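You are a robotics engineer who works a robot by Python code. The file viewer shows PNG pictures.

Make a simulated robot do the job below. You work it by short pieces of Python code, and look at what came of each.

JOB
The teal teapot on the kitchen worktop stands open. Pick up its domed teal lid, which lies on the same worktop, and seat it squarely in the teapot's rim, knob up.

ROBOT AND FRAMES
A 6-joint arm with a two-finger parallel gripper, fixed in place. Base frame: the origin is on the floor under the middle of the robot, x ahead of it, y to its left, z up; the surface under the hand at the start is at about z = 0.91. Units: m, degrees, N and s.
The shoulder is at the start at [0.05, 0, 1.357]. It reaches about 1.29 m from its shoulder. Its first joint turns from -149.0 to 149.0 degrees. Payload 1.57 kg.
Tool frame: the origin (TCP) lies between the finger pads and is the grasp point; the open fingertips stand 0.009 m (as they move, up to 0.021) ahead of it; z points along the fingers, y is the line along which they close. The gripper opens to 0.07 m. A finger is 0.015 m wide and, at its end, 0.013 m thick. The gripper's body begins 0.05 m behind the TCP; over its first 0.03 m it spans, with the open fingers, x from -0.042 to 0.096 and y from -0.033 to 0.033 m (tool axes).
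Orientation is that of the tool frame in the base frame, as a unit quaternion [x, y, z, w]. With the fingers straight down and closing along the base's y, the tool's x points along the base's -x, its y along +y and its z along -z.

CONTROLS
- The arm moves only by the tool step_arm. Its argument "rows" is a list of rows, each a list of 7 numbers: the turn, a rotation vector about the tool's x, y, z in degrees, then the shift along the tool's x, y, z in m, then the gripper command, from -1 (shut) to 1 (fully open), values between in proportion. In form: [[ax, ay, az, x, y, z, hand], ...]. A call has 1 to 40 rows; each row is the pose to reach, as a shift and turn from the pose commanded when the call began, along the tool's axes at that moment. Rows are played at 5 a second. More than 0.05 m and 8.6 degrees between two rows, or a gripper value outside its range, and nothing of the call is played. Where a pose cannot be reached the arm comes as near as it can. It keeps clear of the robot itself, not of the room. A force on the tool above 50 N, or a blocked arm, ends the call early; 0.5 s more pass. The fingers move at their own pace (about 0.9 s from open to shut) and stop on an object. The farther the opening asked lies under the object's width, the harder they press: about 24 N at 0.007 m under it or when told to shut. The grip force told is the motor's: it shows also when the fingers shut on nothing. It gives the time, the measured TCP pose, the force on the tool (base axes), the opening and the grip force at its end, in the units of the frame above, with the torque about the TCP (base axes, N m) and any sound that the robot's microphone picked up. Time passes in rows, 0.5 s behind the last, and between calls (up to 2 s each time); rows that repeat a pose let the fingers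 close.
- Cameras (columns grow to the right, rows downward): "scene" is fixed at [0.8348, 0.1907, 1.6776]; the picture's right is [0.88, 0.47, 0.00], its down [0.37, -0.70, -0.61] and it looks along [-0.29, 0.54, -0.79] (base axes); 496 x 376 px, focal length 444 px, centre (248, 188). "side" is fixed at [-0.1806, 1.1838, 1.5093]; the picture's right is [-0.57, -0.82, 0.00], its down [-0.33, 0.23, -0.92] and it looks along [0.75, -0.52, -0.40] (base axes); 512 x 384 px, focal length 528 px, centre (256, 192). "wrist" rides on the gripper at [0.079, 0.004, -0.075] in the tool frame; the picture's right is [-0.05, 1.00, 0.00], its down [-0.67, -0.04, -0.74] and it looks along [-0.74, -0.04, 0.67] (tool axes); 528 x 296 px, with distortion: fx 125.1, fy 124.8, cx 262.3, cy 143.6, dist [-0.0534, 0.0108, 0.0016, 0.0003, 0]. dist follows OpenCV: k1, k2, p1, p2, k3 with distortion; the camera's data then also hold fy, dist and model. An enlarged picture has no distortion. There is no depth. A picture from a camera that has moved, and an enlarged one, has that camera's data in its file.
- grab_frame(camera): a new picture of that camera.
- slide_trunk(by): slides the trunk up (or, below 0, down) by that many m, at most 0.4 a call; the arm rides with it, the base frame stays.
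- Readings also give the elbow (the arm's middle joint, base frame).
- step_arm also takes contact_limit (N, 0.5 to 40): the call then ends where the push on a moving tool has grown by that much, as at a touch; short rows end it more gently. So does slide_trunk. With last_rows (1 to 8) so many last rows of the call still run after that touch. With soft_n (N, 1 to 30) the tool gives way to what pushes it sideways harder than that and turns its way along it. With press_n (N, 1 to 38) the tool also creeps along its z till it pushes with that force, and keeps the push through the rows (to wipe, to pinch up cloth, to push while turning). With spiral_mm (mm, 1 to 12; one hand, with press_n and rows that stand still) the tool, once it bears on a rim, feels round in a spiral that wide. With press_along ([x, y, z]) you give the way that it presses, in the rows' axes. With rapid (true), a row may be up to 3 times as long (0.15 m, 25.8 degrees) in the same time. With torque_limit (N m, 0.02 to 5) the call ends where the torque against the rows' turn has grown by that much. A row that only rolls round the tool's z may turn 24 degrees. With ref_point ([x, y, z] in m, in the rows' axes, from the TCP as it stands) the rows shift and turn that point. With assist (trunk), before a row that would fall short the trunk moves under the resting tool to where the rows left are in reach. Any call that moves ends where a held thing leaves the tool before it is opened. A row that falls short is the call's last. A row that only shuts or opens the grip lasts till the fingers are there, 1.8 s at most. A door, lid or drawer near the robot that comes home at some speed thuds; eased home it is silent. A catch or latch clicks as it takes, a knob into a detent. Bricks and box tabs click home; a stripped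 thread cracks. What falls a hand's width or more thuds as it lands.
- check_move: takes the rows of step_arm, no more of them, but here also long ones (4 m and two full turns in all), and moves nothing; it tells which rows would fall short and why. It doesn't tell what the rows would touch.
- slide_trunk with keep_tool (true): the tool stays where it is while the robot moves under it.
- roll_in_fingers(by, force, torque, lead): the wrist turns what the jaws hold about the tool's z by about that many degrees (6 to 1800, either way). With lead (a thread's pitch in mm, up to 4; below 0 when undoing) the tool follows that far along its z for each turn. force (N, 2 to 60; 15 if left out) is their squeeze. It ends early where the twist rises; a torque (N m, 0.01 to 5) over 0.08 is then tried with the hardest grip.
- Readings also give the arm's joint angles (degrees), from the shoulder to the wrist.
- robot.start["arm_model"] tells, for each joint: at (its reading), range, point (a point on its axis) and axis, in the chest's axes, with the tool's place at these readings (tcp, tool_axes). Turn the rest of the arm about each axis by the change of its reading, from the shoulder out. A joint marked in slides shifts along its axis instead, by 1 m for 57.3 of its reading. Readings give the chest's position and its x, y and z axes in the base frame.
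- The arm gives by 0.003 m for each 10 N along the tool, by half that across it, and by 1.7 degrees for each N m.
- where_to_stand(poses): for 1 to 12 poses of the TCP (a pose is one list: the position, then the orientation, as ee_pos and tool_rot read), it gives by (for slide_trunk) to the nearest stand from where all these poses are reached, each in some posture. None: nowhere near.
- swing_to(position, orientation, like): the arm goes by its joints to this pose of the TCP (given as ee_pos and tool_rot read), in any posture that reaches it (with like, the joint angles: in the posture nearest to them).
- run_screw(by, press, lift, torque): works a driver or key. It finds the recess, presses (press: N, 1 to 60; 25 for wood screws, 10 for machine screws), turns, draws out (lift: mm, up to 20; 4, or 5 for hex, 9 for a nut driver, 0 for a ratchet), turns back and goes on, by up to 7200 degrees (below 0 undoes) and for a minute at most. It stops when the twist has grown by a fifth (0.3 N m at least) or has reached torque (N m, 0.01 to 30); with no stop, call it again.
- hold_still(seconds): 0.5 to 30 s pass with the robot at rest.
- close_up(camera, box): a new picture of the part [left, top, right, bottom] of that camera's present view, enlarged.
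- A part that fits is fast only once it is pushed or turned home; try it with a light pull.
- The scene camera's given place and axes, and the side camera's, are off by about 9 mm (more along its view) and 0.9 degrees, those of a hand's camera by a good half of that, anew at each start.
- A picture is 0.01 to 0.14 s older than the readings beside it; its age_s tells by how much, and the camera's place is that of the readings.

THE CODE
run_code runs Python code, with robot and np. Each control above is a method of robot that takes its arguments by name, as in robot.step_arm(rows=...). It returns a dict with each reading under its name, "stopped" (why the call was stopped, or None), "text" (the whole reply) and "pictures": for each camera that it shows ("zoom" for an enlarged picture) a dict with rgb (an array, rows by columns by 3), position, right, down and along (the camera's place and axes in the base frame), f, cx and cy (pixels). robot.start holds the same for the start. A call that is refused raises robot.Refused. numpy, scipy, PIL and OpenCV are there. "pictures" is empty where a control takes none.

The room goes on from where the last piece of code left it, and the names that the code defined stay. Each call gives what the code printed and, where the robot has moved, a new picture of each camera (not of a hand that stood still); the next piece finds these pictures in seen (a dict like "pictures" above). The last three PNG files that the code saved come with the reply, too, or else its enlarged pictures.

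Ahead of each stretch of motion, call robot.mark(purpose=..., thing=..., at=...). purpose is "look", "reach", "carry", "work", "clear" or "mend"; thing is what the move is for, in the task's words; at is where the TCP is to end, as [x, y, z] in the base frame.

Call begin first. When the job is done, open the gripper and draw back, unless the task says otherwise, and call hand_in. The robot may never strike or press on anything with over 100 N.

Request:
begin()

```text
The code runs in /workdir/runs/start0.
clock: 0.0
ee_pos: [0.5982, 0.4376, 1.1705]
tool_rot: [0.0, 1.0, -0.001, 0.001]
wrist_force: [0.1, -0.8, 1.1]
moment: [-0.01, 0.03, 0.02]
grip_width: 0.0695
grip_force: 0.0
joint angles: [-38.6, 0.0, 5.1, 7.7, 0.0, -89.9, 38.7]
elbow: [0.5205, 0.3753, 1.3572]
trunk travel left (down, up): [-0.852, 0.118]
chest position: [0.0006, 0.0009, 1.3559]
chest axes: [[1.0, 0.0, -0.0001], [0.0, 1.0, -0.0001], [0.0001, 0.0001, 1.0]]
at 0 s; pictures: scene, wrist, side
```

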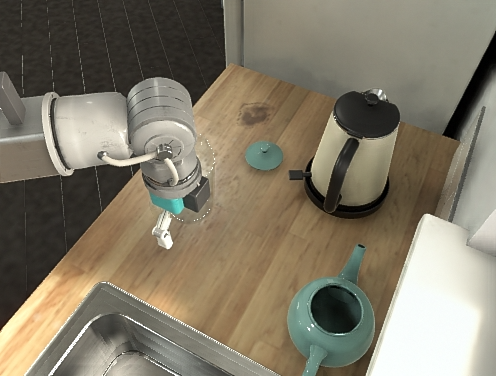

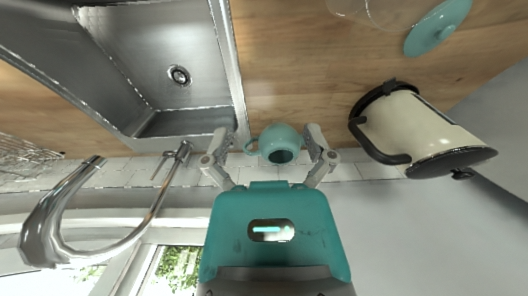

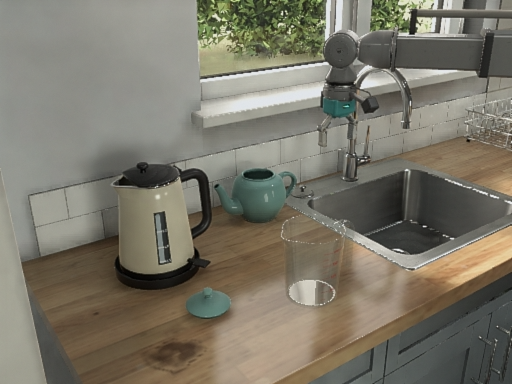

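```python
print(robot.start.keys())
print(robot.start['arm_model'])
for k,p in robot.start['pictures'].items():
    print(k,{a:b for a,b in p.items() if a!='rgb'})
from PIL import Image
Z={}
def cu(name,cam,box):
    r=robot.close_up(camera=cam,box=box)
    p=r['pictures']['zoom']; Z[name]=p
    Image.fromarray(p['rgb']).save(name+'.png')
    print(name,p['rgb'].shape,{a:b for a,b in p.items() if a!='rgb'})
    return p
cu('sc_lid','scene',[224,125,304,185])
cu('sd_lid','side',[168,272,248,332])
cu('sc_pot','scene',[272,255,402,376])
```

```text
dict_keys(['stopped', 'text', 'clock', 'ee_pos', 'tool_rot', 'wrist_force', 'moment', 'grip_width', 'grip_force', 'joint angles', 'elbow', 'trunk travel left (down, up)', 'chest position', 'chest axes', 'pictures', 'arm_model'])
{'at': [-38.65, 0.0, 5.06, 7.67, -0.02, -89.93, 38.66], 'range': [[-147.0, 147.0], [0.0, 0.0], [0.0, 18.0], [0.0, 18.0], [-164.0, 164.0], [-115.0, 115.0], [-172.0, 172.0]], 'point': [[0.0499, -0.0001, -0.1098], [0.0499, -0.0001, 0.0002], [0.4, 0.2799, 0.0002], [0.5202, 0.376, 0.0002], [0.5202, 0.376, 0.0002], [0.5983, 0.4385, 0.0002], [0.5984, 0.4385, -0.0648]], 'axis': [[0.0001, 0.0001, -1.0], [0.0, 0.0, 0.0], [0.781, 0.6246, 0.0001], [0.781, 0.6246, 0.0001], [0.781, 0.6246, 0.0001], [0.6245, -0.781, 0.0004], [0.0013, 0.0006, -1.0]], 'slides': [False, False, True, True, False, False, False], 'tcp': [0.5985, 0.4386, -0.1859], 'tool_axes': [[-1.0, 0.0001, -0.0013], [0.0002, 1.0, 0.0006], [0.0013, 0.0006, -1.0]]}
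scene {'position': array([0.8348, 0.1907, 1.6776]), 'right': array([0.8811, 0.4729, 0.    ]), 'down': array([ 0.3741, -0.697 , -0.6117]), 'along': array([-0.2893,  0.539 , -0.7911]), 'f': 444.5, 'cx': 248.0, 'cy': 188.0, 'age_s': 0.114}
wrist {'position': array([0.5192, 0.4417, 1.2437]), 'right': array([5.490e-02, 9.985e-01, 4.000e-04]), 'down': array([ 0.6643, -0.0369,  0.7466]), 'along': array([ 0.7454, -0.0407, -0.6653]), 'f': 125.1, 'cx': 262.3, 'cy': 143.6, 'fy': 124.8, 'dist': array([-0.0534,  0.0108,  0.0016,  0.0003,  0.    ]), 'model': 'radial', 'age_s': 0.116}
side {'position': array([-0.1806,  1.1838,  1.5093]), 'right': array([-0.5675, -0.8234,  0.    ]), 'down': array([-0.3304,  0.2277, -0.9159]), 'along': array([ 0.7542, -0.5198, -0.4013]), 'f': 527.5, 'cx': 256.0, 'cy': 192.0, 'age_s': 0.12}
sc_lid (376, 496, 3) {'position': array([0.8348, 0.1907, 1.6776]), 'right': array([0.8811, 0.4729, 0.    ]), 'down': array([ 0.3741, -0.697 , -0.6117]), 'along': array([-0.2893,  0.539 , -0.7911]), 'f': 2755.8, 'cx': 148.8, 'cy': 392.6, 'age_s': 0.114}
sd_lid (384, 512, 3) {'position': array([-0.1806,  1.1838,  1.5093]), 'right': array([-0.5675, -0.8234,  0.    ]), 'down': array([-0.3304,  0.2277, -0.9159]), 'along': array([ 0.7542, -0.5198, -0.4013]), 'f': 3376.1, 'cx': 563.2, 'cy': -512.0, 'age_s': 0.12}
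sc_pot (376, 496, 3) {'position': array([0.8348, 0.1907, 1.6776]), 'right': array([0.8811, 0.4729, 0.    ]), 'down': array([ 0.3741, -0.697 , -0.6117]), 'along': array([-0.2893,  0.539 , -0.7911]), 'f': 1381.2, 'cx': -28.6, 'cy': -208.2, 'age_s': 0.114}
at 0 s; pictures: sc_lid.png, sd_lid.png, sc_pot.png
```

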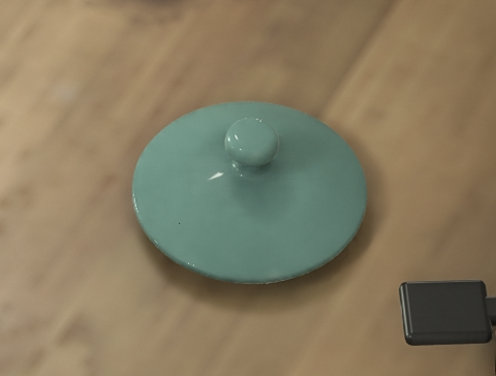

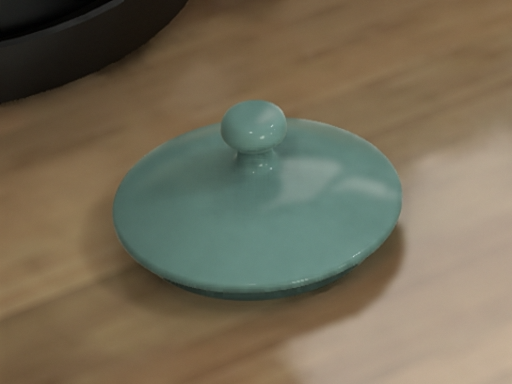

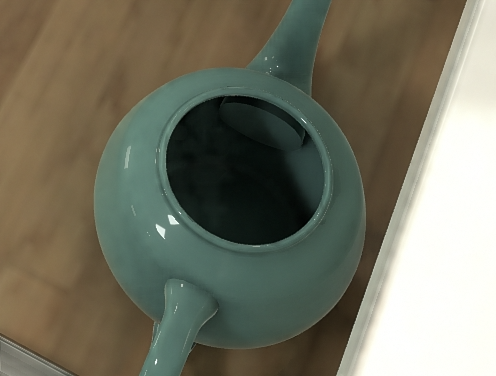

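```python
cu('sd_pot','side',[208,155,304,227])
cu('sc_rim','scene',[296,278,376,338])
cu('sd_grip','side',[300,75,400,150])
```

```text
sd_pot (384, 512, 3) {'position': array([-0.1806,  1.1838,  1.5093]), 'right': array([-0.5675, -0.8234,  0.    ]), 'down': array([-0.3304,  0.2277, -0.9159]), 'along': array([ 0.7542, -0.5198, -0.4013]), 'f': 2813.4, 'cx': 256.0, 'cy': 197.3, 'age_s': 0.12}
sc_rim (376, 496, 3) {'position': array([0.8348, 0.1907, 1.6776]), 'right': array([0.8811, 0.4729, 0.    ]), 'down': array([ 0.3741, -0.697 , -0.6117]), 'along': array([-0.2893,  0.539 , -0.7911]), 'f': 2755.8, 'cx': -297.6, 'cy': -556.0, 'age_s': 0.114}
sd_grip (384, 512, 3) {'position': array([-0.1806,  1.1838,  1.5093]), 'right': array([-0.5675, -0.8234,  0.    ]), 'down': array([-0.3304,  0.2277, -0.9159]), 'along': array([ 0.7542, -0.5198, -0.4013]), 'f': 2700.9, 'cx': -225.3, 'cy': 599.0, 'age_s': 0.12}
at 0 s; pictures: sd_pot.png, sc_rim.png, sd_grip.png
```

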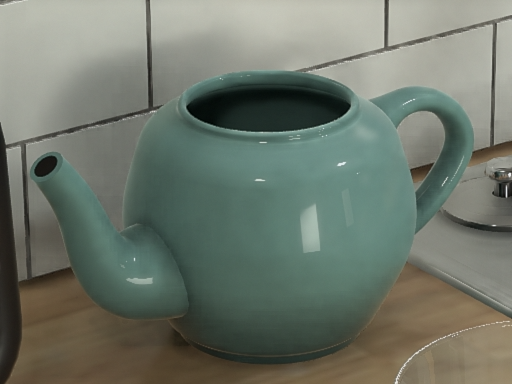

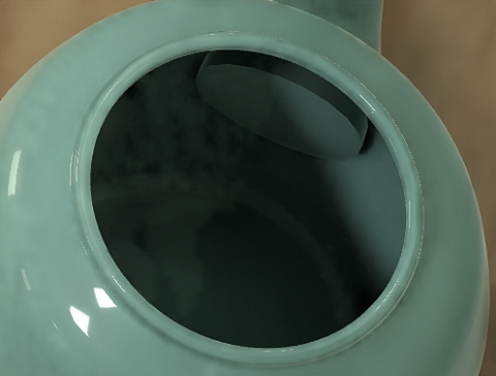

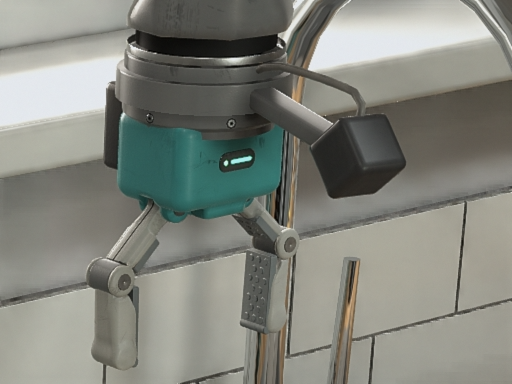

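```python
cu('w_pot','wrist',[230,115,330,175])
cu('w_lid','wrist',[385,0,495,65])
cu('sc_grip','scene',[120,165,240,255])
```

```text
w_pot (296, 528, 3) {'position': array([0.5192, 0.4417, 1.2437]), 'right': array([5.490e-02, 9.985e-01, 4.000e-04]), 'down': array([ 0.6643, -0.0369,  0.7466]), 'along': array([ 0.7454, -0.0407, -0.6653]), 'f': 605.5, 'cx': 176.0, 'cy': 141.6, 'age_s': 0.116}
w_lid (296, 528, 3) {'position': array([0.5192, 0.4417, 1.2437]), 'right': array([5.490e-02, 9.985e-01, 4.000e-04]), 'down': array([ 0.6643, -0.0369,  0.7466]), 'along': array([ 0.7454, -0.0407, -0.6653]), 'f': 510.7, 'cx': -494.1, 'cy': 633.3, 'age_s': 0.116}
sc_grip (376, 496, 3) {'position': array([0.8348, 0.1907, 1.6776]), 'right': array([0.8811, 0.4729, 0.    ]), 'down': array([ 0.3741, -0.697 , -0.6117]), 'along': array([-0.2893,  0.539 , -0.7911]), 'f': 1837.2, 'cx': 529.1, 'cy': 97.1, 'age_s': 0.114}
at 0 s; pictures: w_pot.png, w_lid.png, sc_grip.png
```

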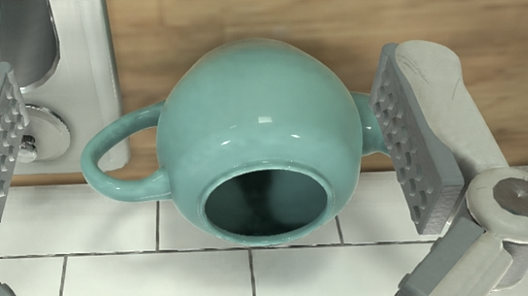

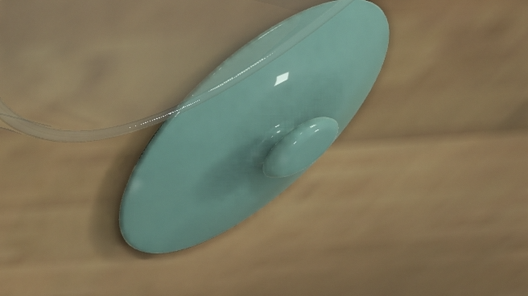

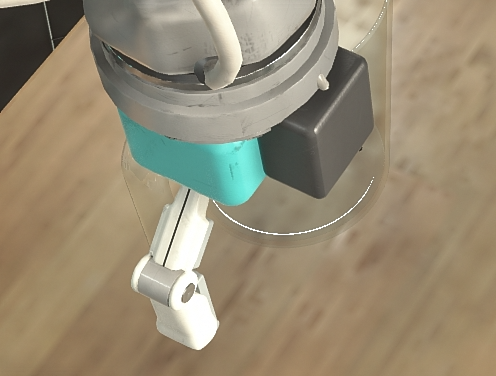

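```python
from scipy.spatial.transform import Rotation as R
def ray(p,u,v):
    d=np.array(p['along'])+np.array(p['right'])*(u-p['cx'])/p['f']+np.array(p['down'])*(v-p['cy'])/p['f']
    return np.array(p['position']),d/np.linalg.norm(d)
def proj(p,X):
    d=np.asarray(X)-p['position']
    z=d@p['along']
    return np.stack([p['cx']+p['f']*(d@p['right'])/z,p['cy']+p['f']*(d@p['down'])/z],-1)
def tri(rs):
    A=np.zeros((3,3));b=np.zeros(3)
    for o,d in rs:
        M=np.eye(3)-np.outer(d,d);A+=M;b+=M@o
    X=np.linalg.solve(A,b)
    return X,[round(float(np.linalg.norm(np.cross(X-o,d))),4) for o,d in rs]
def onz(p,u,v,z):
    o,d=ray(p,u,v);return o+d*(z-o[2])/d[2]
k=[ray(Z['sc_lid'],251,142),ray(Z['sd_lid'],254,126),ray(Z['w_lid'],302,147)]
print('knob',tri(k),tri(k[:2]))
k=[ray(Z['sc_rim'],248,198),ray(Z['sd_pot'],269,103),ray(Z['w_pot'],266,205)]
print('rim',tri(k),tri(k[:2]))
for z in (.91,.92,.93):
    print(z,onz(Z['sc_lid'],133,191,z),onz(Z['sc_lid'],368,195,z),onz(Z['sd_lid'],113,208,z),onz(Z['sd_lid'],403,198,z))
S=robot.start['pictures']
print('jug bottom',onz(S['side'],311,293,.915),'kettle',onz(S['side'],157,268,.92), onz(S['scene'],347,185,.92))
print('kettle top',tri([ray(S['side'],143,165),ray(S['scene'],371,99)]))
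cu('sd_jug','side',[250,200,380,310])
cu('sd_sill','side',[180,60,340,180])
cu('sc_sill','scene',[356,170,496,376])
```

```text
knob (array([0.55470395, 0.7904961 , 0.94668182]), [0.0135, 0.0046, 0.0124]) (array([0.54574075, 0.79701137, 0.95247446]), [0.005, 0.005])
rim (array([0.82527275, 0.48521242, 1.02437075]), [0.0062, 0.0036, 0.0049]) (array([0.82373025, 0.48879568, 1.02375737]), [0.004, 0.004])
0.91 [0.50392171 0.79469752 0.91      ] [0.5820555  0.83436582 0.91      ] [0.58221387 0.82074134 0.91      ] [0.53749675 0.7470328  0.91      ]
0.92 [0.50823227 0.78682887 0.92      ] [0.58534816 0.82598039 0.92      ] [0.56948545 0.82679939 0.92      ] [0.52551449 0.75432076 0.92      ]
0.93 [0.51254282 0.77896022 0.93      ] [0.58864082 0.81759495 0.93      ] [0.55675704 0.83285743 0.93      ] [0.51353223 0.76160872 0.93      ]
jug bottom [0.47048622 0.60455885 0.915     ] kettle [0.71795475 0.8164012  0.92      ] [0.74278306 0.81550624 0.92      ]
kettle top (array([0.73762525, 0.82287929, 1.1492483 ]), [0.0054, 0.0054])
sd_jug (384, 512, 3) {'position': array([-0.1806,  1.1838,  1.5093]), 'right': array([-0.5675, -0.8234,  0.    ]), 'down': array([-0.3304,  0.2277, -0.9159]), 'along': array([ 0.7542, -0.5198, -0.4013]), 'f': 1841.5, 'cx': 50.0, 'cy': -27.9, 'age_s': 0.12}
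sd_sill (384, 512, 3) {'position': array([-0.1806,  1.1838,  1.5093]), 'right': array([-0.5675, -0.8234,  0.    ]), 'down': array([-0.3304,  0.2277, -0.9159]), 'along': array([ 0.7542, -0.5198, -0.4013]), 'f': 1688.1, 'cx': 243.2, 'cy': 422.4, 'age_s': 0.12}
sc_sill (376, 496, 3) {'position': array([0.8348, 0.1907, 1.6776]), 'right': array([0.8811, 0.4729, 0.    ]), 'down': array([ 0.3741, -0.697 , -0.6117]), 'along': array([-0.2893,  0.539 , -0.7911]), 'f': 811.3, 'cx': 43.3, 'cy': 32.9, 'age_s': 0.114}
at 0 s; pictures: sd_jug.png, sd_sill.png, sc_sill.png
```

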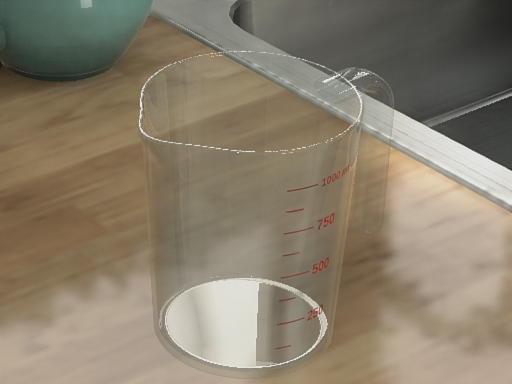

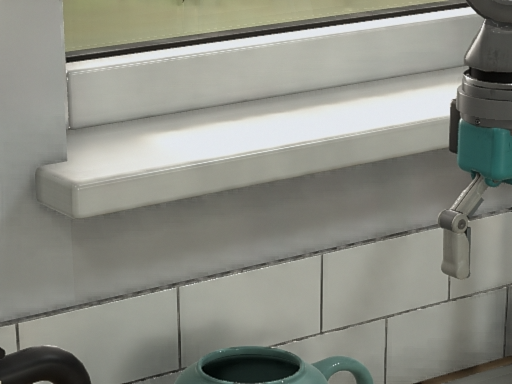

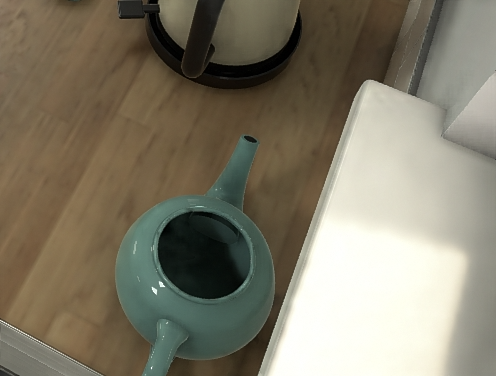

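```python
print('sill corner',tri([ray(Z['sd_sill'],75,184),ray(Z['sc_sill'],365,83)]))
print('sill/wall corner',tri([ray(Z['sd_sill'],67,162),ray(Z['sc_sill'],443,137)]))
for z in (1.18,1.2):
    print(onz(Z['sc_sill'],258,376,z),onz(Z['sc_sill'],357,92,z),onz(Z['sd_sill'],448,117,z))
print('spout',tri([ray(Z['sd_pot'],46,166),ray(Z['sc_sill'],250,139)]))
# jug top
o,d=ray(Z['sd_jug'],251,100)
for z in (1.04,1.06,1.07,1.08): print(z,onz(Z['sd_jug'],251,100,z),onz(Z['sd_jug'],140,115,z),onz(Z['sd_jug'],362,105,z),onz(Z['sd_jug'],385,85,z))
print(onz(Z['sd_jug'],242,330,.91))
print('tcp in side',proj(Z['sd_grip'],robot.start['ee_pos']),'scene',proj(Z['sc_grip'],robot.start['ee_pos']))
e=np.array(robot.start['ee_pos'])
for s in (1,-1):
    P=e+[0,s*(0.035+0.0065),-0.009]
    print(s,proj(Z['sd_grip'],P),proj(Z['sc_grip'],P),proj(Z['w_pot'],P))
print(robot.check_move(rows=[[0,0,0,0.05,0.36,0,1],[0,0,0,0.05,0.36,0.1,1],[0,0,0,0.05,0.36,0.22,1]])['text'])
print(robot.where_to_stand(poses=[[0.55,0.797,0.95,0,1,0,0],[0.824,0.488,1.06,0,1,0,0]]))
cu('sc_arm','scene',[0,60,240,260])
cu('sd_arm','side',[290,10,512,160])
```

```text
sill corner (array([0.8837236 , 0.60305218, 1.17378572]), [0.0028, 0.0028])
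sill/wall corner (array([0.94270188, 0.57911121, 1.17540249]), [0.0053, 0.0053])
[0.88318551 0.36578827 1.18      ] [0.88162726 0.59029929 1.18      ] [0.86086083 0.2600759  1.18      ]
[0.88124076 0.35875096 1.2       ] [0.87974514 0.57423823 1.2       ] [0.79760782 0.31617818 1.2       ]
spout (array([0.8199716 , 0.61255653, 1.02382161]), [0.0049, 0.0049])
1.04 [0.49502511 0.58433693 1.04      ] [0.51566536 0.64495639 1.04      ] [0.45618344 0.53831337 1.04      ] [0.4664401  0.51118975 1.04      ]
1.06 [0.46623223 0.60988404 1.06      ] [0.48599285 0.6679201  1.06      ] [0.42904586 0.56582186 1.06      ] [0.43886541 0.53985415 1.06      ]
1.07 [0.45183578 0.6226576  1.07      ] [0.4711566  0.67940196 1.07      ] [0.41547707 0.5795761  1.07      ] [0.42507806 0.55418636 1.07      ]
1.08 [0.43743934 0.63543116 1.08      ] [0.45632035 0.69088382 1.08      ] [0.40190827 0.59333034 1.08      ] [0.41129072 0.56851856 1.08      ]
[0.47198706 0.60302957 0.91      ]
tcp in side [193.86238376 314.81804001] scene [249.54162871 248.27098523]
1 [116.32763387 353.85972334] [319.61539504 173.15760001] [401.05549794  86.09886303]
-1 [265.78911812 318.24834886] [180.90793629 359.87519437] [-40.2621473  103.78880548]
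would fall short: row 2, 3 (row 2: the arm can't take that pose from this posture; short by 0.1 m and 0.0 degrees; no clear posture reaches the last pose from here; with assist the robot looks for a place from which the rows are in reach)
{'stopped': None, 'text': 'by: None', 'by': None, 'pictures': {}}
sc_arm (376, 496, 3) {'position': array([0.8348, 0.1907, 1.6776]), 'right': array([0.8811, 0.4729, 0.    ]), 'down': array([ 0.3741, -0.697 , -0.6117]), 'along': array([-0.2893,  0.539 , -0.7911]), 'f': 835.6, 'cx': 466.2, 'cy': 240.6, 'age_s': 0.114}
sd_arm (384, 512, 3) {'position': array([-0.1806,  1.1838,  1.5093]), 'right': array([-0.5675, -0.8234,  0.    ]), 'down': array([-0.3304,  0.2277, -0.9159]), 'along': array([ 0.7542, -0.5198, -0.4013]), 'f': 1216.6, 'cx': -78.4, 'cy': 438.8, 'age_s': 0.12}
at 0 s; pictures: scene, wrist, side, sc_arm.png, sd_arm.png
```

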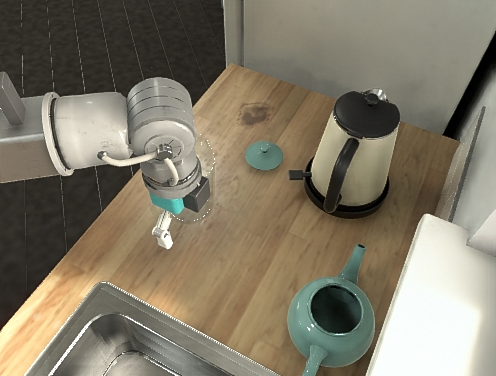

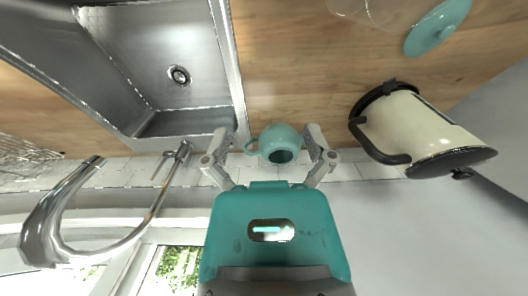

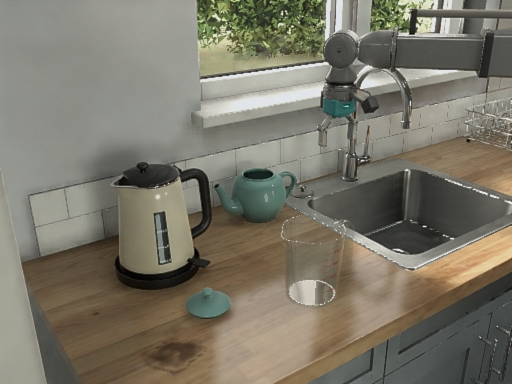

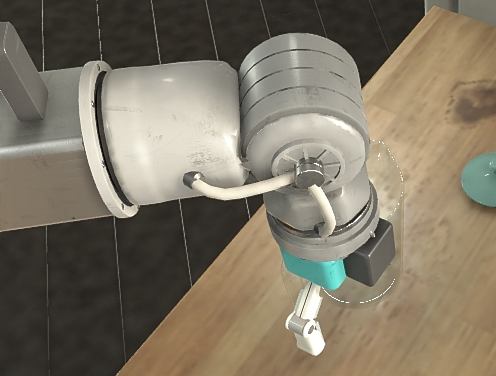

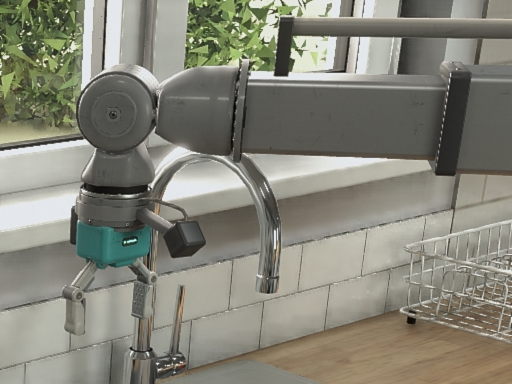

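```python
for dz in (0.005,0.01,0.02,0.03,0.05,-0.02):
    print(dz,robot.check_move(rows=[[0,0,0,0,0,dz,1]])['text'])
print(robot.check_move(rows=[[0,0,0,0.05*i/20,0.36*i/20,0.1*i/20,1] for i in range(1,21)])['text'])
print(robot.where_to_stand(poses=[[0.546,0.797,0.96,0,1,0,0]])['text'],robot.where_to_stand(poses=[[0.824,0.488,1.07,0,1,0,0]])['text'])
# arm underside
for s in (0.43,0.5,0.6):
    c=np.array([0.05,0,1.357])+s*np.array([0.781,0.6246,0])
    print(s,[ (dz,proj(Z['sd_arm'],c+[0,0,dz]).round()) for dz in (0.04,0,-0.04)])
cu('w_jug','wrist',[300,0,440,70])
cu('sc_jug','scene',[160,120,250,230])
cu('w_fing','wrist',[180,105,360,205])
```

```text
0.005 would fall short: row 1 (row 1: the arm can't take that pose from this posture; short by 0.005 m and 0.0 degrees; no clear posture reaches the last pose from here; with assist the robot looks for a place from which the rows are in reach)
0.01 would fall short: row 1 (row 1: the arm can't take that pose from this posture; short by 0.01 m and 0.0 degrees; no clear posture reaches the last pose from here; with assist the robot looks for a place from which the rows are in reach)
0.02 would fall short: row 1 (row 1: the arm can't take that pose from this posture; short by 0.02 m and 0.0 degrees; no clear posture reaches the last pose from here; with assist the robot looks for a place from which the rows are in reach)
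0.03 would fall short: row 1 (row 1: the arm can't take that pose from this posture; short by 0.03 m and 0.0 degrees; no clear posture reaches the last pose from here; with assist the robot looks for a place from which the rows are in reach)
0.05 would fall short: row 1 (row 1: the arm can't take that pose from this posture; short by 0.05 m and 0.0 degrees; the last pose is in reach with the trunk moved by -0.05 m; with assist the robot looks for a place from which the rows are in reach)
-0.02 would fall short: row 1 (row 1: the arm can't take that pose from this posture; short by 0.02 m and 0.0 degrees; no clear posture reaches the last pose from here; with assist the robot looks for a place from which the rows are in reach)
would fall short: row 1, 2, 3, 4, 5, 6, 7, 8, 9, 10, 11, 12, 13, 14, 15, 16, 17, 18, 19, 20 (row 1: the arm can't take that pose from this posture; short by 0.01 m and 0.0 degrees; the last pose is in reach with the trunk moved by -0.1 m; with assist the robot looks for a place from which the rows are in reach)
by: None by: -0.1
0.43 [(0.04, array([476.,  63.])), (0, array([467., 116.])), (-0.04, array([458., 166.]))]
0.5 [(0.04, array([381.,  60.])), (0, array([374., 112.])), (-0.04, array([366., 162.]))]
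0.6 [(0.04, array([252.,  56.])), (0, array([246., 106.])), (-0.04, array([241., 155.]))]
w_jug (296, 528, 3) {'position': array([0.5192, 0.4417, 1.2437]), 'right': array([5.490e-02, 9.985e-01, 4.000e-04]), 'down': array([ 0.6643, -0.0369,  0.7466]), 'along': array([ 0.7454, -0.0407, -0.6653]), 'f': 435.8, 'cx': -134.5, 'cy': 550.0, 'age_s': 0.116}
sc_jug (376, 496, 3) {'position': array([0.8348, 0.1907, 1.6776]), 'right': array([0.8811, 0.4729, 0.    ]), 'down': array([ 0.3741, -0.697 , -0.6117]), 'along': array([-0.2893,  0.539 , -0.7911]), 'f': 1519.3, 'cx': 395.0, 'cy': 232.4, 'age_s': 0.114}
w_fing (296, 528, 3) {'position': array([0.5192, 0.4417, 1.2437]), 'right': array([5.490e-02, 9.985e-01, 4.000e-04]), 'down': array([ 0.6643, -0.0369,  0.7466]), 'along': array([ 0.7454, -0.0407, -0.6653]), 'f': 354.2, 'cx': 240.4, 'cy': 114.7, 'age_s': 0.116}
at 0 s; pictures: scene, wrist, side, w_jug.png, sc_jug.png, w_fing.png
```

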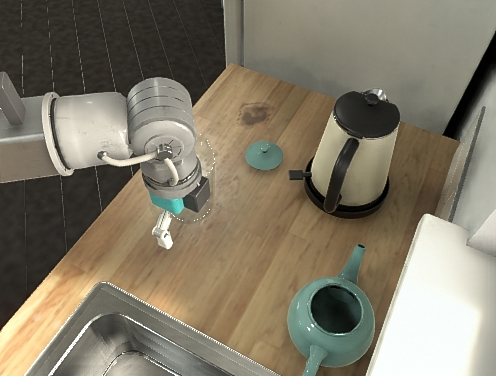

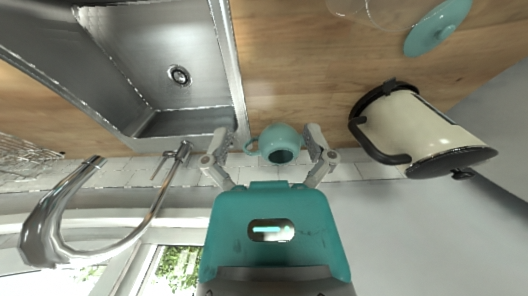

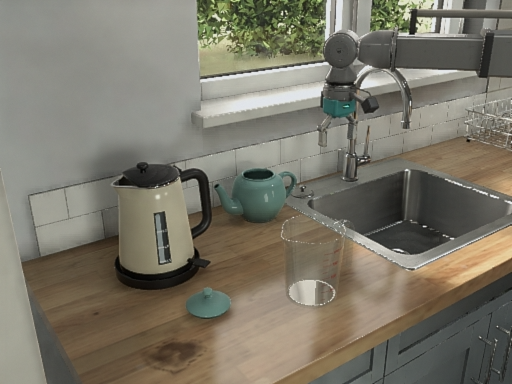

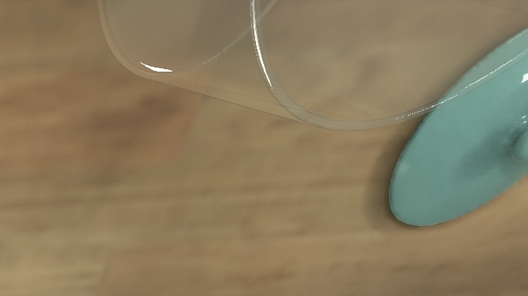

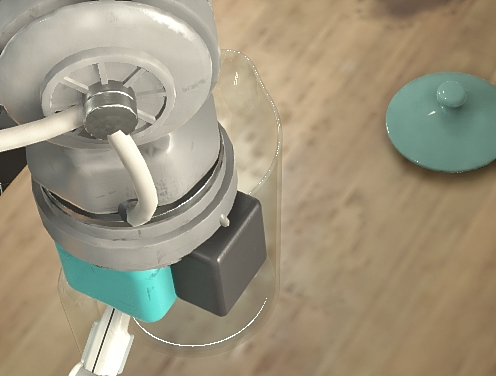

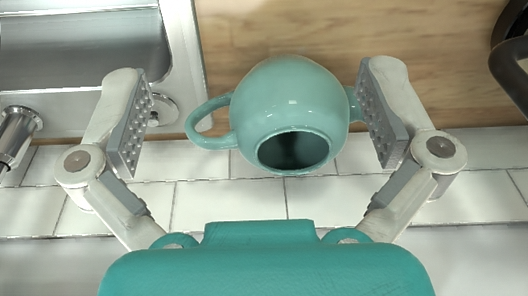

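```python
print('jug spout',tri([ray(Z['sd_jug'],140,130),ray(Z['sc_jug'],228,50)]))
last=robot.start
LOG=[]
def show(r):
    global last
    last=r; LOG.append({k:v for k,v in r.items() if k!='pictures'})
    print(r['text'])
Rdown=R.from_quat([0,1,0,0])
def rows_to(xy,yaw=0,g0=1,g1=1,n=10,extra=0):
    p=np.array(last['ee_pos']);Rc=R.from_quat(last['tool_rot'])
    d=np.array([xy[0]-p[0],xy[1]-p[1],0])
    dt=Rc.inv().apply(d); dt[2]=0
    rows=[]
    for i in range(1,n+1):
        t=i/n; s=t*t*(3-2*t)
        rows.append([0,0,float(yaw*s),*map(float,dt*s),float(g0+(g1-g0)*s)])
    return rows+[rows[-1]]*extra
rows=rows_to((0.546,0.796),g0=1,g1=0.3,n=14)
print(robot.check_move(rows=rows)['text'])
robot.mark(purpose='reach',thing='domed teal lid',at=[0.546,0.796,0.962])
show(robot.step_arm(rows=rows))
```

```text
jug spout (array([0.4667704 , 0.68056667, 1.06333036]), [0.0016, 0.0016])
every row is in reach
clock: 3.1
ee_pos: [0.5469, 0.7977, 1.1705]
tool_rot: [0.001, 1.0, -0.001, -0.001]
wrist_force: [0.3, 0.5, 0.4]
moment: [-0.02, -0.03, 0.02]
grip_width: 0.0464
grip_force: 0.1
joint angles: [-58.1, 0.0, 12.0, 14.3, 0.0, -90.2, 58.2]
elbow: [0.4944, 0.7145, 1.3563]
joints allow a turn about the tool's z of: [110.0, -230.0]
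trunk travel left (down, up): [-0.852, 0.118]
chest position: [0.0006, 0.0008, 1.3559]
chest axes: [[1.0, 0.0, -0.0001], [0.0, 1.0, 0.0], [0.0001, 0.0, 1.0]]
at 3 s; pictures: scene, wrist, side
```

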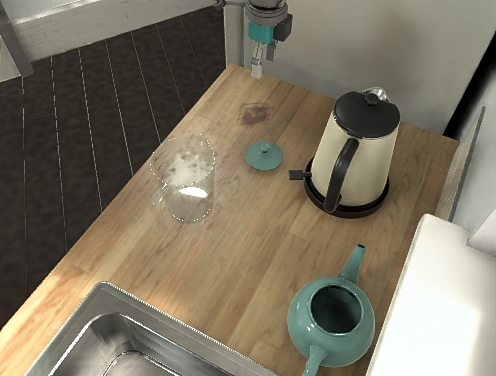

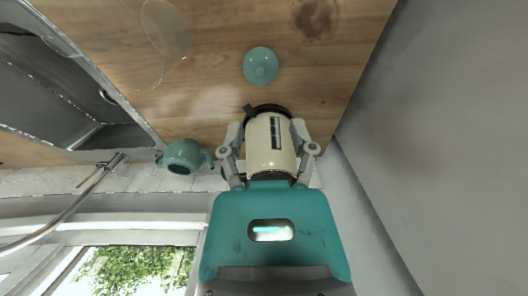

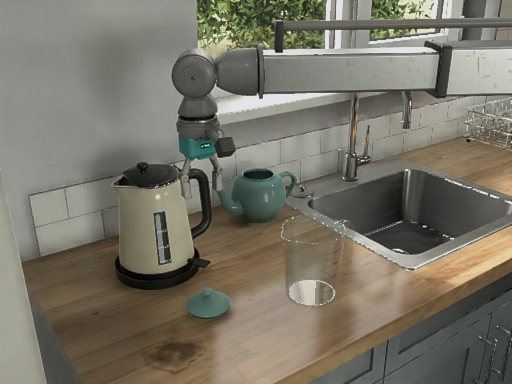

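```python
POSE={k:(np.array(robot.start['ee_pos']),np.array(robot.start['tool_rot'])) for k in Z}
def cu(name,cam,box,save=True):
    r=robot.close_up(camera=cam,box=box)
    p=r['pictures']['zoom']; Z[name]=p; POSE[name]=(np.array(last['ee_pos']),np.array(last['tool_rot']))
    if save: Image.fromarray(p['rgb']).save(name+'.png')
    print(name,{a:b for a,b in p.items() if a!='rgb'} if cam=='wrist' else '')
    return p
cu('w1_lid','wrist',[216,40,304,90])
cu('sc1_grip','scene',[210,10,310,85])
cu('sd1_grip','side',[145,120,265,210])
```

```text
w1_lid {'position': array([0.4668, 0.8008, 1.2448]), 'right': array([ 0.0556,  0.9984, -0.0016]), 'down': array([ 0.6686, -0.036 ,  0.7427]), 'along': array([ 0.7415, -0.0424, -0.6696]), 'f': 683.2, 'cx': 277.6, 'cy': 592.9, 'age_s': 0.121}
sc1_grip 
sd1_grip
at 3 s; pictures: w1_lid.png, sc1_grip.png, sd1_grip.png
```

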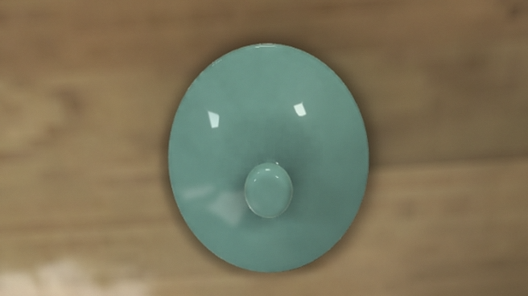

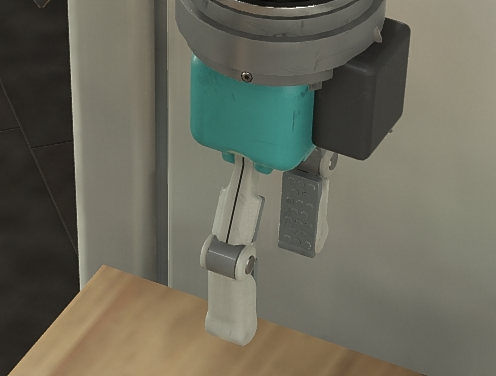

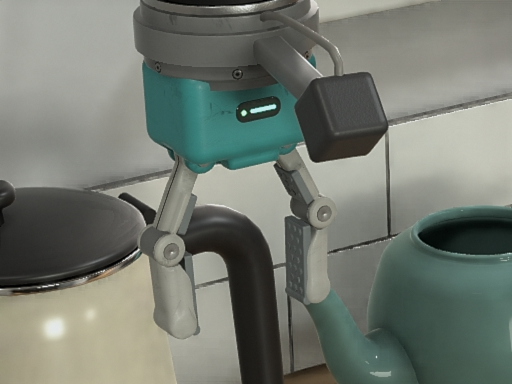

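```python
cu('w1_pot','wrist',[140,130,230,182])
cu('w1_fing','wrist',[190,105,350,195])
cu('sc1_jug','scene',[120,125,260,235])
```

```text
w1_pot {'position': array([0.4668, 0.8008, 1.2448]), 'right': array([ 0.0556,  0.9984, -0.0016]), 'down': array([ 0.6686, -0.036 ,  0.7427]), 'along': array([ 0.7415, -0.0424, -0.6696]), 'f': 678.0, 'cx': 699.6, 'cy': 78.7, 'age_s': 0.121}
w1_fing {'position': array([0.4668, 0.8008, 1.2448]), 'right': array([ 0.0556,  0.9984, -0.0016]), 'down': array([ 0.6686, -0.036 ,  0.7427]), 'along': array([ 0.7415, -0.0424, -0.6696]), 'f': 398.3, 'cx': 238.0, 'cy': 127.3, 'age_s': 0.121}
sc1_jug
at 3 s; pictures: w1_pot.png, w1_fing.png, sc1_jug.png
```

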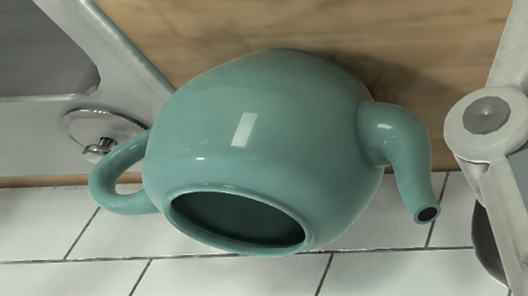

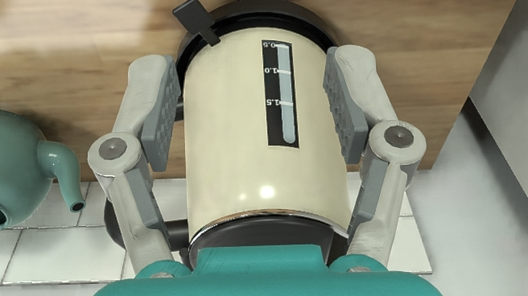

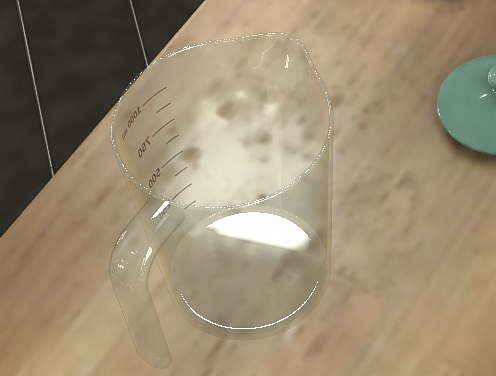

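```python
from scipy.optimize import least_squares
def camof(n): return 'wrist' if n.startswith('w') else ('scene' if n.startswith('sc') else 'side')
CI={'scene':0,'side':1,'wrist':2}
def corr(n,C):
    p=Z[n];c=C[CI[camof(n)]]
    A=np.stack([p['right'],p['down'],p['along']],1)
    U,_,Vt=np.linalg.svd(A);A=U@Vt
    A2=A@R.from_rotvec(c[3:]).as_matrix()
    q=dict(p);q['position']=p['position']+A@c[:3];q['right'],q['down'],q['along']=A2.T
    return q
OBS={'knob':[('sc_lid',251,142),('sd_lid',254,126),('w_lid',302,147),('w1_lid',268,190.5)],
 'spout':[('sd_pot',46,166),('sc_sill',250,139),('w1_pot',427,214)],
 'sill':[('sd_sill',75,184),('sc_sill',365,83)]}
WT={'sill':0.3}
# finger pins: (pic,state,sx,sy,u,v)
PINS=[('w_fing',0,1,-1,76,161),('w_fing',0,1,1,441,147),('sd_grip',0,1,1,124,282),('sd_grip',0,1,-1,290,244),('sc_grip',0,-1,-1,188,292),
 ('w1_fing',1,1,-1,112,149),('w1_fing',1,1,1,397,137),('sd1_grip',1,1,1,171,251),('sd1_grip',1,1,-1,324,213),('sc1_grip',1,-1,-1,251,265),('sc1_grip',1,-1,1,334,161)]
import cv2
from scipy import ndimage as ni
def teal_contour(n,seed):
    im=Z[n]['rgb'].astype(float)
    s=ni.gaussian_filter((im[...,1]-im[...,0])/(im.sum(-1)+1),0.8)
    m=s>0.01
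    m=ni.binary_fill_holes(m);l,_=ni.label(m);m=l==l[seed[1],seed[0]]
    c=max(cv2.findContours(m.astype(np.uint8),cv2.RETR_EXTERNAL,cv2.CHAIN_APPROX_NONE)[0],key=len)[:,0].astype(float)
    return c
def dark_contour(n,seed,th):
    im=ni.gaussian_filter(Z[n]['rgb'][...,1].astype(float),0.8)
    m=im<th
    l,_=ni.label(m);m=ni.binary_fill_holes(l==l[seed[1],seed[0]])
    c=max(cv2.findContours(m.astype(np.uint8),cv2.RETR_EXTERNAL,cv2.CHAIN_APPROX_NONE)[0],key=len)[:,0].astype(float)
    return c
CIR={'lid':[('sc_lid',teal_contour('sc_lid',(250,220))),('w1_lid',teal_contour('w1_lid',(268,120))),('sd_lid',teal_contour('sd_lid',(250,220))),('w_lid',teal_contour('w_lid',(200,180)))],
     'rim':[('sc_rim',dark_contour('sc_rim',(250,220),75)),('sd_pot',dark_contour('sd_pot',(270,115),55)),('w_pot',dark_contour('w_pot',(260,200),95)),('w1_pot',dark_contour('w1_pot',(240,220),70))]}
def mosaic(ims,name):
    H=max(i.shape[0] for i in ims);W=max(i.shape[1] for i in ims);nc=2;nr=(len(ims)+1)//2
    M=np.zeros((H*nr,W*nc,3),np.uint8)
    for k,i in enumerate(ims): M[(k//2)*H:(k//2)*H+i.shape[0],(k%2)*W:(k%2)*W+i.shape[1]]=i
    Image.fromarray(M).save(name)
for k,L in CIR.items():
    ims=[]
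    for n,c in L:
        im=Z[n]['rgb'].copy()
        for u,v in c[::4].astype(int): im[v,u]=(255,0,0)
        ims.append(im)
    mosaic(ims,'c_'+k+'.png')
```

```text
at 3 s; pictures: c_lid.png, c_rim.png
```

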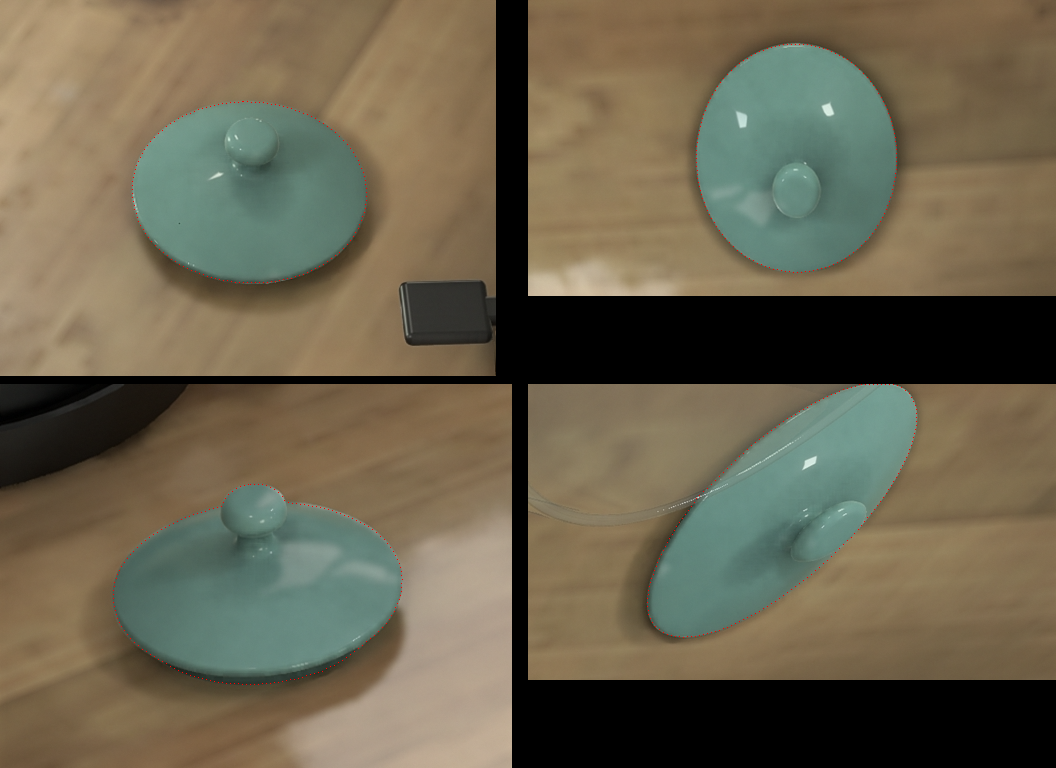

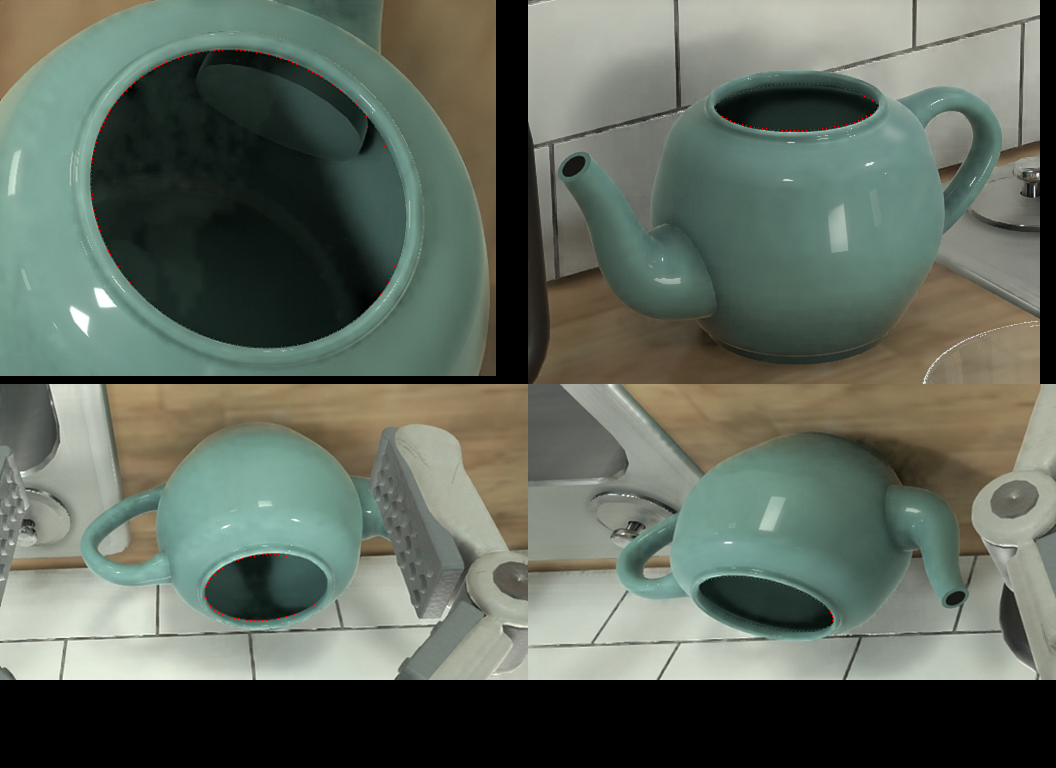

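```python
c=CIR['lid'][2][1]; CIR['lid'][2]=('sd_lid',c[((c[:,0]<145)|(c[:,0]>370))&(c[:,1]>160)])
c=CIR['lid'][3][1]; CIR['lid'][3]=('w_lid',c[c[:,1]>3])
def sub(c,n=24): return c[np.linspace(0,len(c)-1,n).astype(int)]
TH=np.linspace(0,2*np.pi,720,endpoint=False)
def rays(p,uv):
    d=p['along']+np.outer((uv[:,0]-p['cx'])/p['f'],p['right'])+np.outer((uv[:,1]-p['cy'])/p['f'],p['down'])
    return d/np.linalg.norm(d,axis=1)[:,None]
def circ_dist(p,uv,X,r,tilt=(0,0)):
    Rm=R.from_rotvec([tilt[0],tilt[1],0]).as_matrix()
    d=rays(p,uv)@Rm;o=(p['position']-X)@Rm
    H=o+d*(-o[2]/d[:,2])[:,None]
    th=np.arctan2(H[:,1],H[:,0])
    for _ in range(8):
        P=np.stack([r*np.cos(th),r*np.sin(th),0*th],1);T=np.stack([-r*np.sin(th),r*np.cos(th),0*th],1)
        E=(P-o)-d*((P-o)*d).sum(1)[:,None];Tp=T-d*(T*d).sum(1)[:,None]
        th=th-0.8*np.clip((E*Tp).sum(1)/(Tp*Tp).sum(1),-.3,.3)
    P=np.stack([r*np.cos(th),r*np.sin(th),0*th],1);T=np.stack([-r*np.sin(th),r*np.cos(th),0*th],1)
    N=np.cross(T,d);N/=np.linalg.norm(N,axis=1)[:,None];N*=np.sign((N*P).sum(1))[:,None]
    return ((o-P)*N).sum(1)
V={'C':np.zeros(18),'knob':np.array([.546,.797,.95]),'spout':np.array([.82,.612,1.024]),'sill':np.array([.884,.603,1.174]),
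   'lid':np.array([.546,.797,.922,.042,.0015]),'rim':np.array([.824,.488,1.022,.042,.003]),'a':np.array([.009]),'pin0':np.array([.043,-.025]),'pin1':np.array([.032,-.02])}
EXTRA=[]
def resid(V,parts=False):
    C=V['C'].reshape(3,6);out={}
    sg=np.array([[.006,.006,.01,.01,.01,.01]]*2+[[.003,.003,.005,.006,.006,.006]])
    out['prior']=(C/sg).ravel()
    cache={}
    def G(n):
        if n not in cache: cache[n]=corr(n,C)
        return cache[n]
    def pres(n,u,v,X):
        p=G(n);o,d=ray(p,u,v);e=(X-o)-d*((X-o)@d);return e/(0.0003+0.0005*np.linalg.norm(X-o))
    for k,L in OBS.items():
        for n,u,v in L: out[k+n]=pres(n,u,v,V[k])*WT.get(k,1)
    for n,s,sx,sy,u,v in PINS:
        e,q=POSE[n];b,c=V['pin%d'%s]
        out['pin%s%d'%(n,sy)]=pres(n,u,v,e+R.from_quat(q).apply([sx*V['a'][0],sy*b,c]))
    for k,L in CIR.items():
        x=V[k];sgn=1 if k=='lid' else -1
        for n,c in L: out[k+n]=(circ_dist(G(n),sub(c),x[:3],x[3])-sgn*x[4])/0.0015
    out['t']=np.array([(V['lid'][4]-.0015)/.001,(V['rim'][4]-.003)/.002])
    out['ax']=(V['knob'][:2]-V['lid'][:2])/0.0003
    for f in EXTRA: f(V,G,pres,out)
    return out if parts else np.concatenate(list(out.values()))
def solve():
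    ks=list(V);sz=np.cumsum([0]+[len(V[k]) for k in ks])
    un=lambda x:{k:x[sz[i]:sz[i+1]] for i,k in enumerate(ks)}
    s=least_squares(lambda x:resid(un(x)),np.concatenate([V[k] for k in ks]),x_scale=0.001,loss='soft_l1',f_scale=2)
    V.update(un(s.x));sd=un(np.sqrt(np.diag(np.linalg.pinv(s.jac.T@s.jac))))
    np.set_printoptions(precision=4,suppress=True,linewidth=150)
    for k in ks: print(k,V[k].reshape(3,6) if k=='C' else V[k],'' if k=='C' else sd[k])
    print({k:round(float(np.sqrt((v**2).mean())),2) for k,v in resid(V,True).items()})
solve()
C=V['C'].reshape(3,6)
print('jug spout',tri([ray(corr('sd_jug',C),140,130),ray(corr('sc1_jug',C),286,34)]))
```

```text
C [[-0.0015 -0.0034 -0.0065 -0.0262  0.0042  0.007 ]
 [-0.0012  0.0083 -0.0107  0.0065 -0.0003  0.0089]
 [-0.0036 -0.0002 -0.0025  0.0093  0.0044  0.0042]] 
knob [0.5587 0.7896 0.9369] [0.0012 0.0005 0.0034]
spout [0.833  0.6031 1.0156] [0.0011 0.0008 0.0037]
sill [0.8945 0.5942 1.17  ] [0.0022 0.0027 0.0046]
lid [0.5588 0.7896 0.9099 0.0418 0.0014] [0.0013 0.0005 0.0034 0.0009 0.0008]
rim [0.8337 0.479  1.0161 0.0425 0.0042] [0.0011 0.0007 0.0037 0.0008 0.0006]
a [0.0094] [0.001]
pin0 [ 0.0454 -0.0229] [0.0005 0.0033]
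pin1 [ 0.0342 -0.0141] [0.0004 0.0033]
{'prior': 0.99, 'knobsc_lid': 0.24, 'knobsd_lid': 0.07, 'knobw_lid': 0.3, 'knobw1_lid': 0.26, 'spoutsd_pot': 0.24, 'spoutsc_sill': 0.22, 'spoutw1_pot': 0.08, 'sillsd_sill': 0.31, 'sillsc_sill': 0.21, 'pinw_fing-1': 1.17, 'pinw_fing1': 0.93, 'pinsd_grip1': 0.56, 'pinsd_grip-1': 0.28, 'pinsc_grip-1': 0.38, 'pinw1_fing-1': 0.92, 'pinw1_fing1': 1.02, 'pinsd1_grip1': 0.12, 'pinsd1_grip-1': 0.35, 'pinsc1_grip-1': 0.15, 'pinsc1_grip1': 0.25, 'lidsc_lid': 0.1, 'lidw1_lid': 0.13, 'lidsd_lid': 0.1, 'lidw_lid': 0.18, 'rimsc_rim': 1.96, 'rimsd_pot': 0.24, 'rimw_pot': 0.32, 'rimw1_pot': 0.29, 't': 0.42, 'ax': 0.11}
jug spout (array([0.4792, 0.6719, 1.051 ]), [0.0026, 0.0026])
at 3 s; pictures: none, as the robot has not moved
```

```python
print(resid(V,True)['rimsc_rim'])
robot.mark(purpose='reach',thing='domed teal lid',at=[0.559,0.790,0.953])
show(robot.slide_trunk(by=-0.165))
cu('w2_lid','wrist',[180,55,350,150])
cu('sc2_grip','scene',[205,85,325,180])
cu('sd2_grip','side',[135,215,285,330])
```

```text
[ 0.2739  0.1416 -0.0037 -0.1916 -0.2544 -0.3383 -0.2664 -0.254  -0.0562  0.0863  0.2692  0.4102  0.6034  0.885   1.1889 -0.3115 -5.0458 -7.0786
 -3.3149  1.0517  0.8338  0.5239  0.346   0.2766]
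clock: 5.5
ee_pos: [0.5471, 0.7966, 1.007]
tool_rot: [0.001, 1.0, -0.001, -0.001]
wrist_force: [-0.1, 0.5, 0.3]
moment: [-0.02, -0.02, -0.05]
grip_width: 0.0464
grip_force: 0.1
joint angles: [-58.1, 0.0, 12.0, 14.3, 0.1, -90.1, 58.2]
elbow: [0.4949, 0.7111, 1.1906]
trunk travel left (down, up): [-0.687, 0.283]
chest position: [-0.0004, 0.0002, 1.192]
chest axes: [[1.0, 0.0, 0.0], [0.0, 1.0, 0.0], [0.0, 0.0, 1.0]]
w2_lid {'position': array([0.4678, 0.8003, 1.0789]), 'right': array([ 0.0544,  0.9985, -0.002 ]), 'down': array([ 0.668 , -0.0349,  0.7434]), 'along': array([ 0.7422, -0.0417, -0.6688]), 'f': 370.6, 'cx': 255.5, 'cy': 276.8, 'age_s': 0.095}
sc2_grip 
sd2_grip
at 6 s; pictures: scene, wrist, side, w2_lid.png, sc2_grip.png, sd2_grip.png
```

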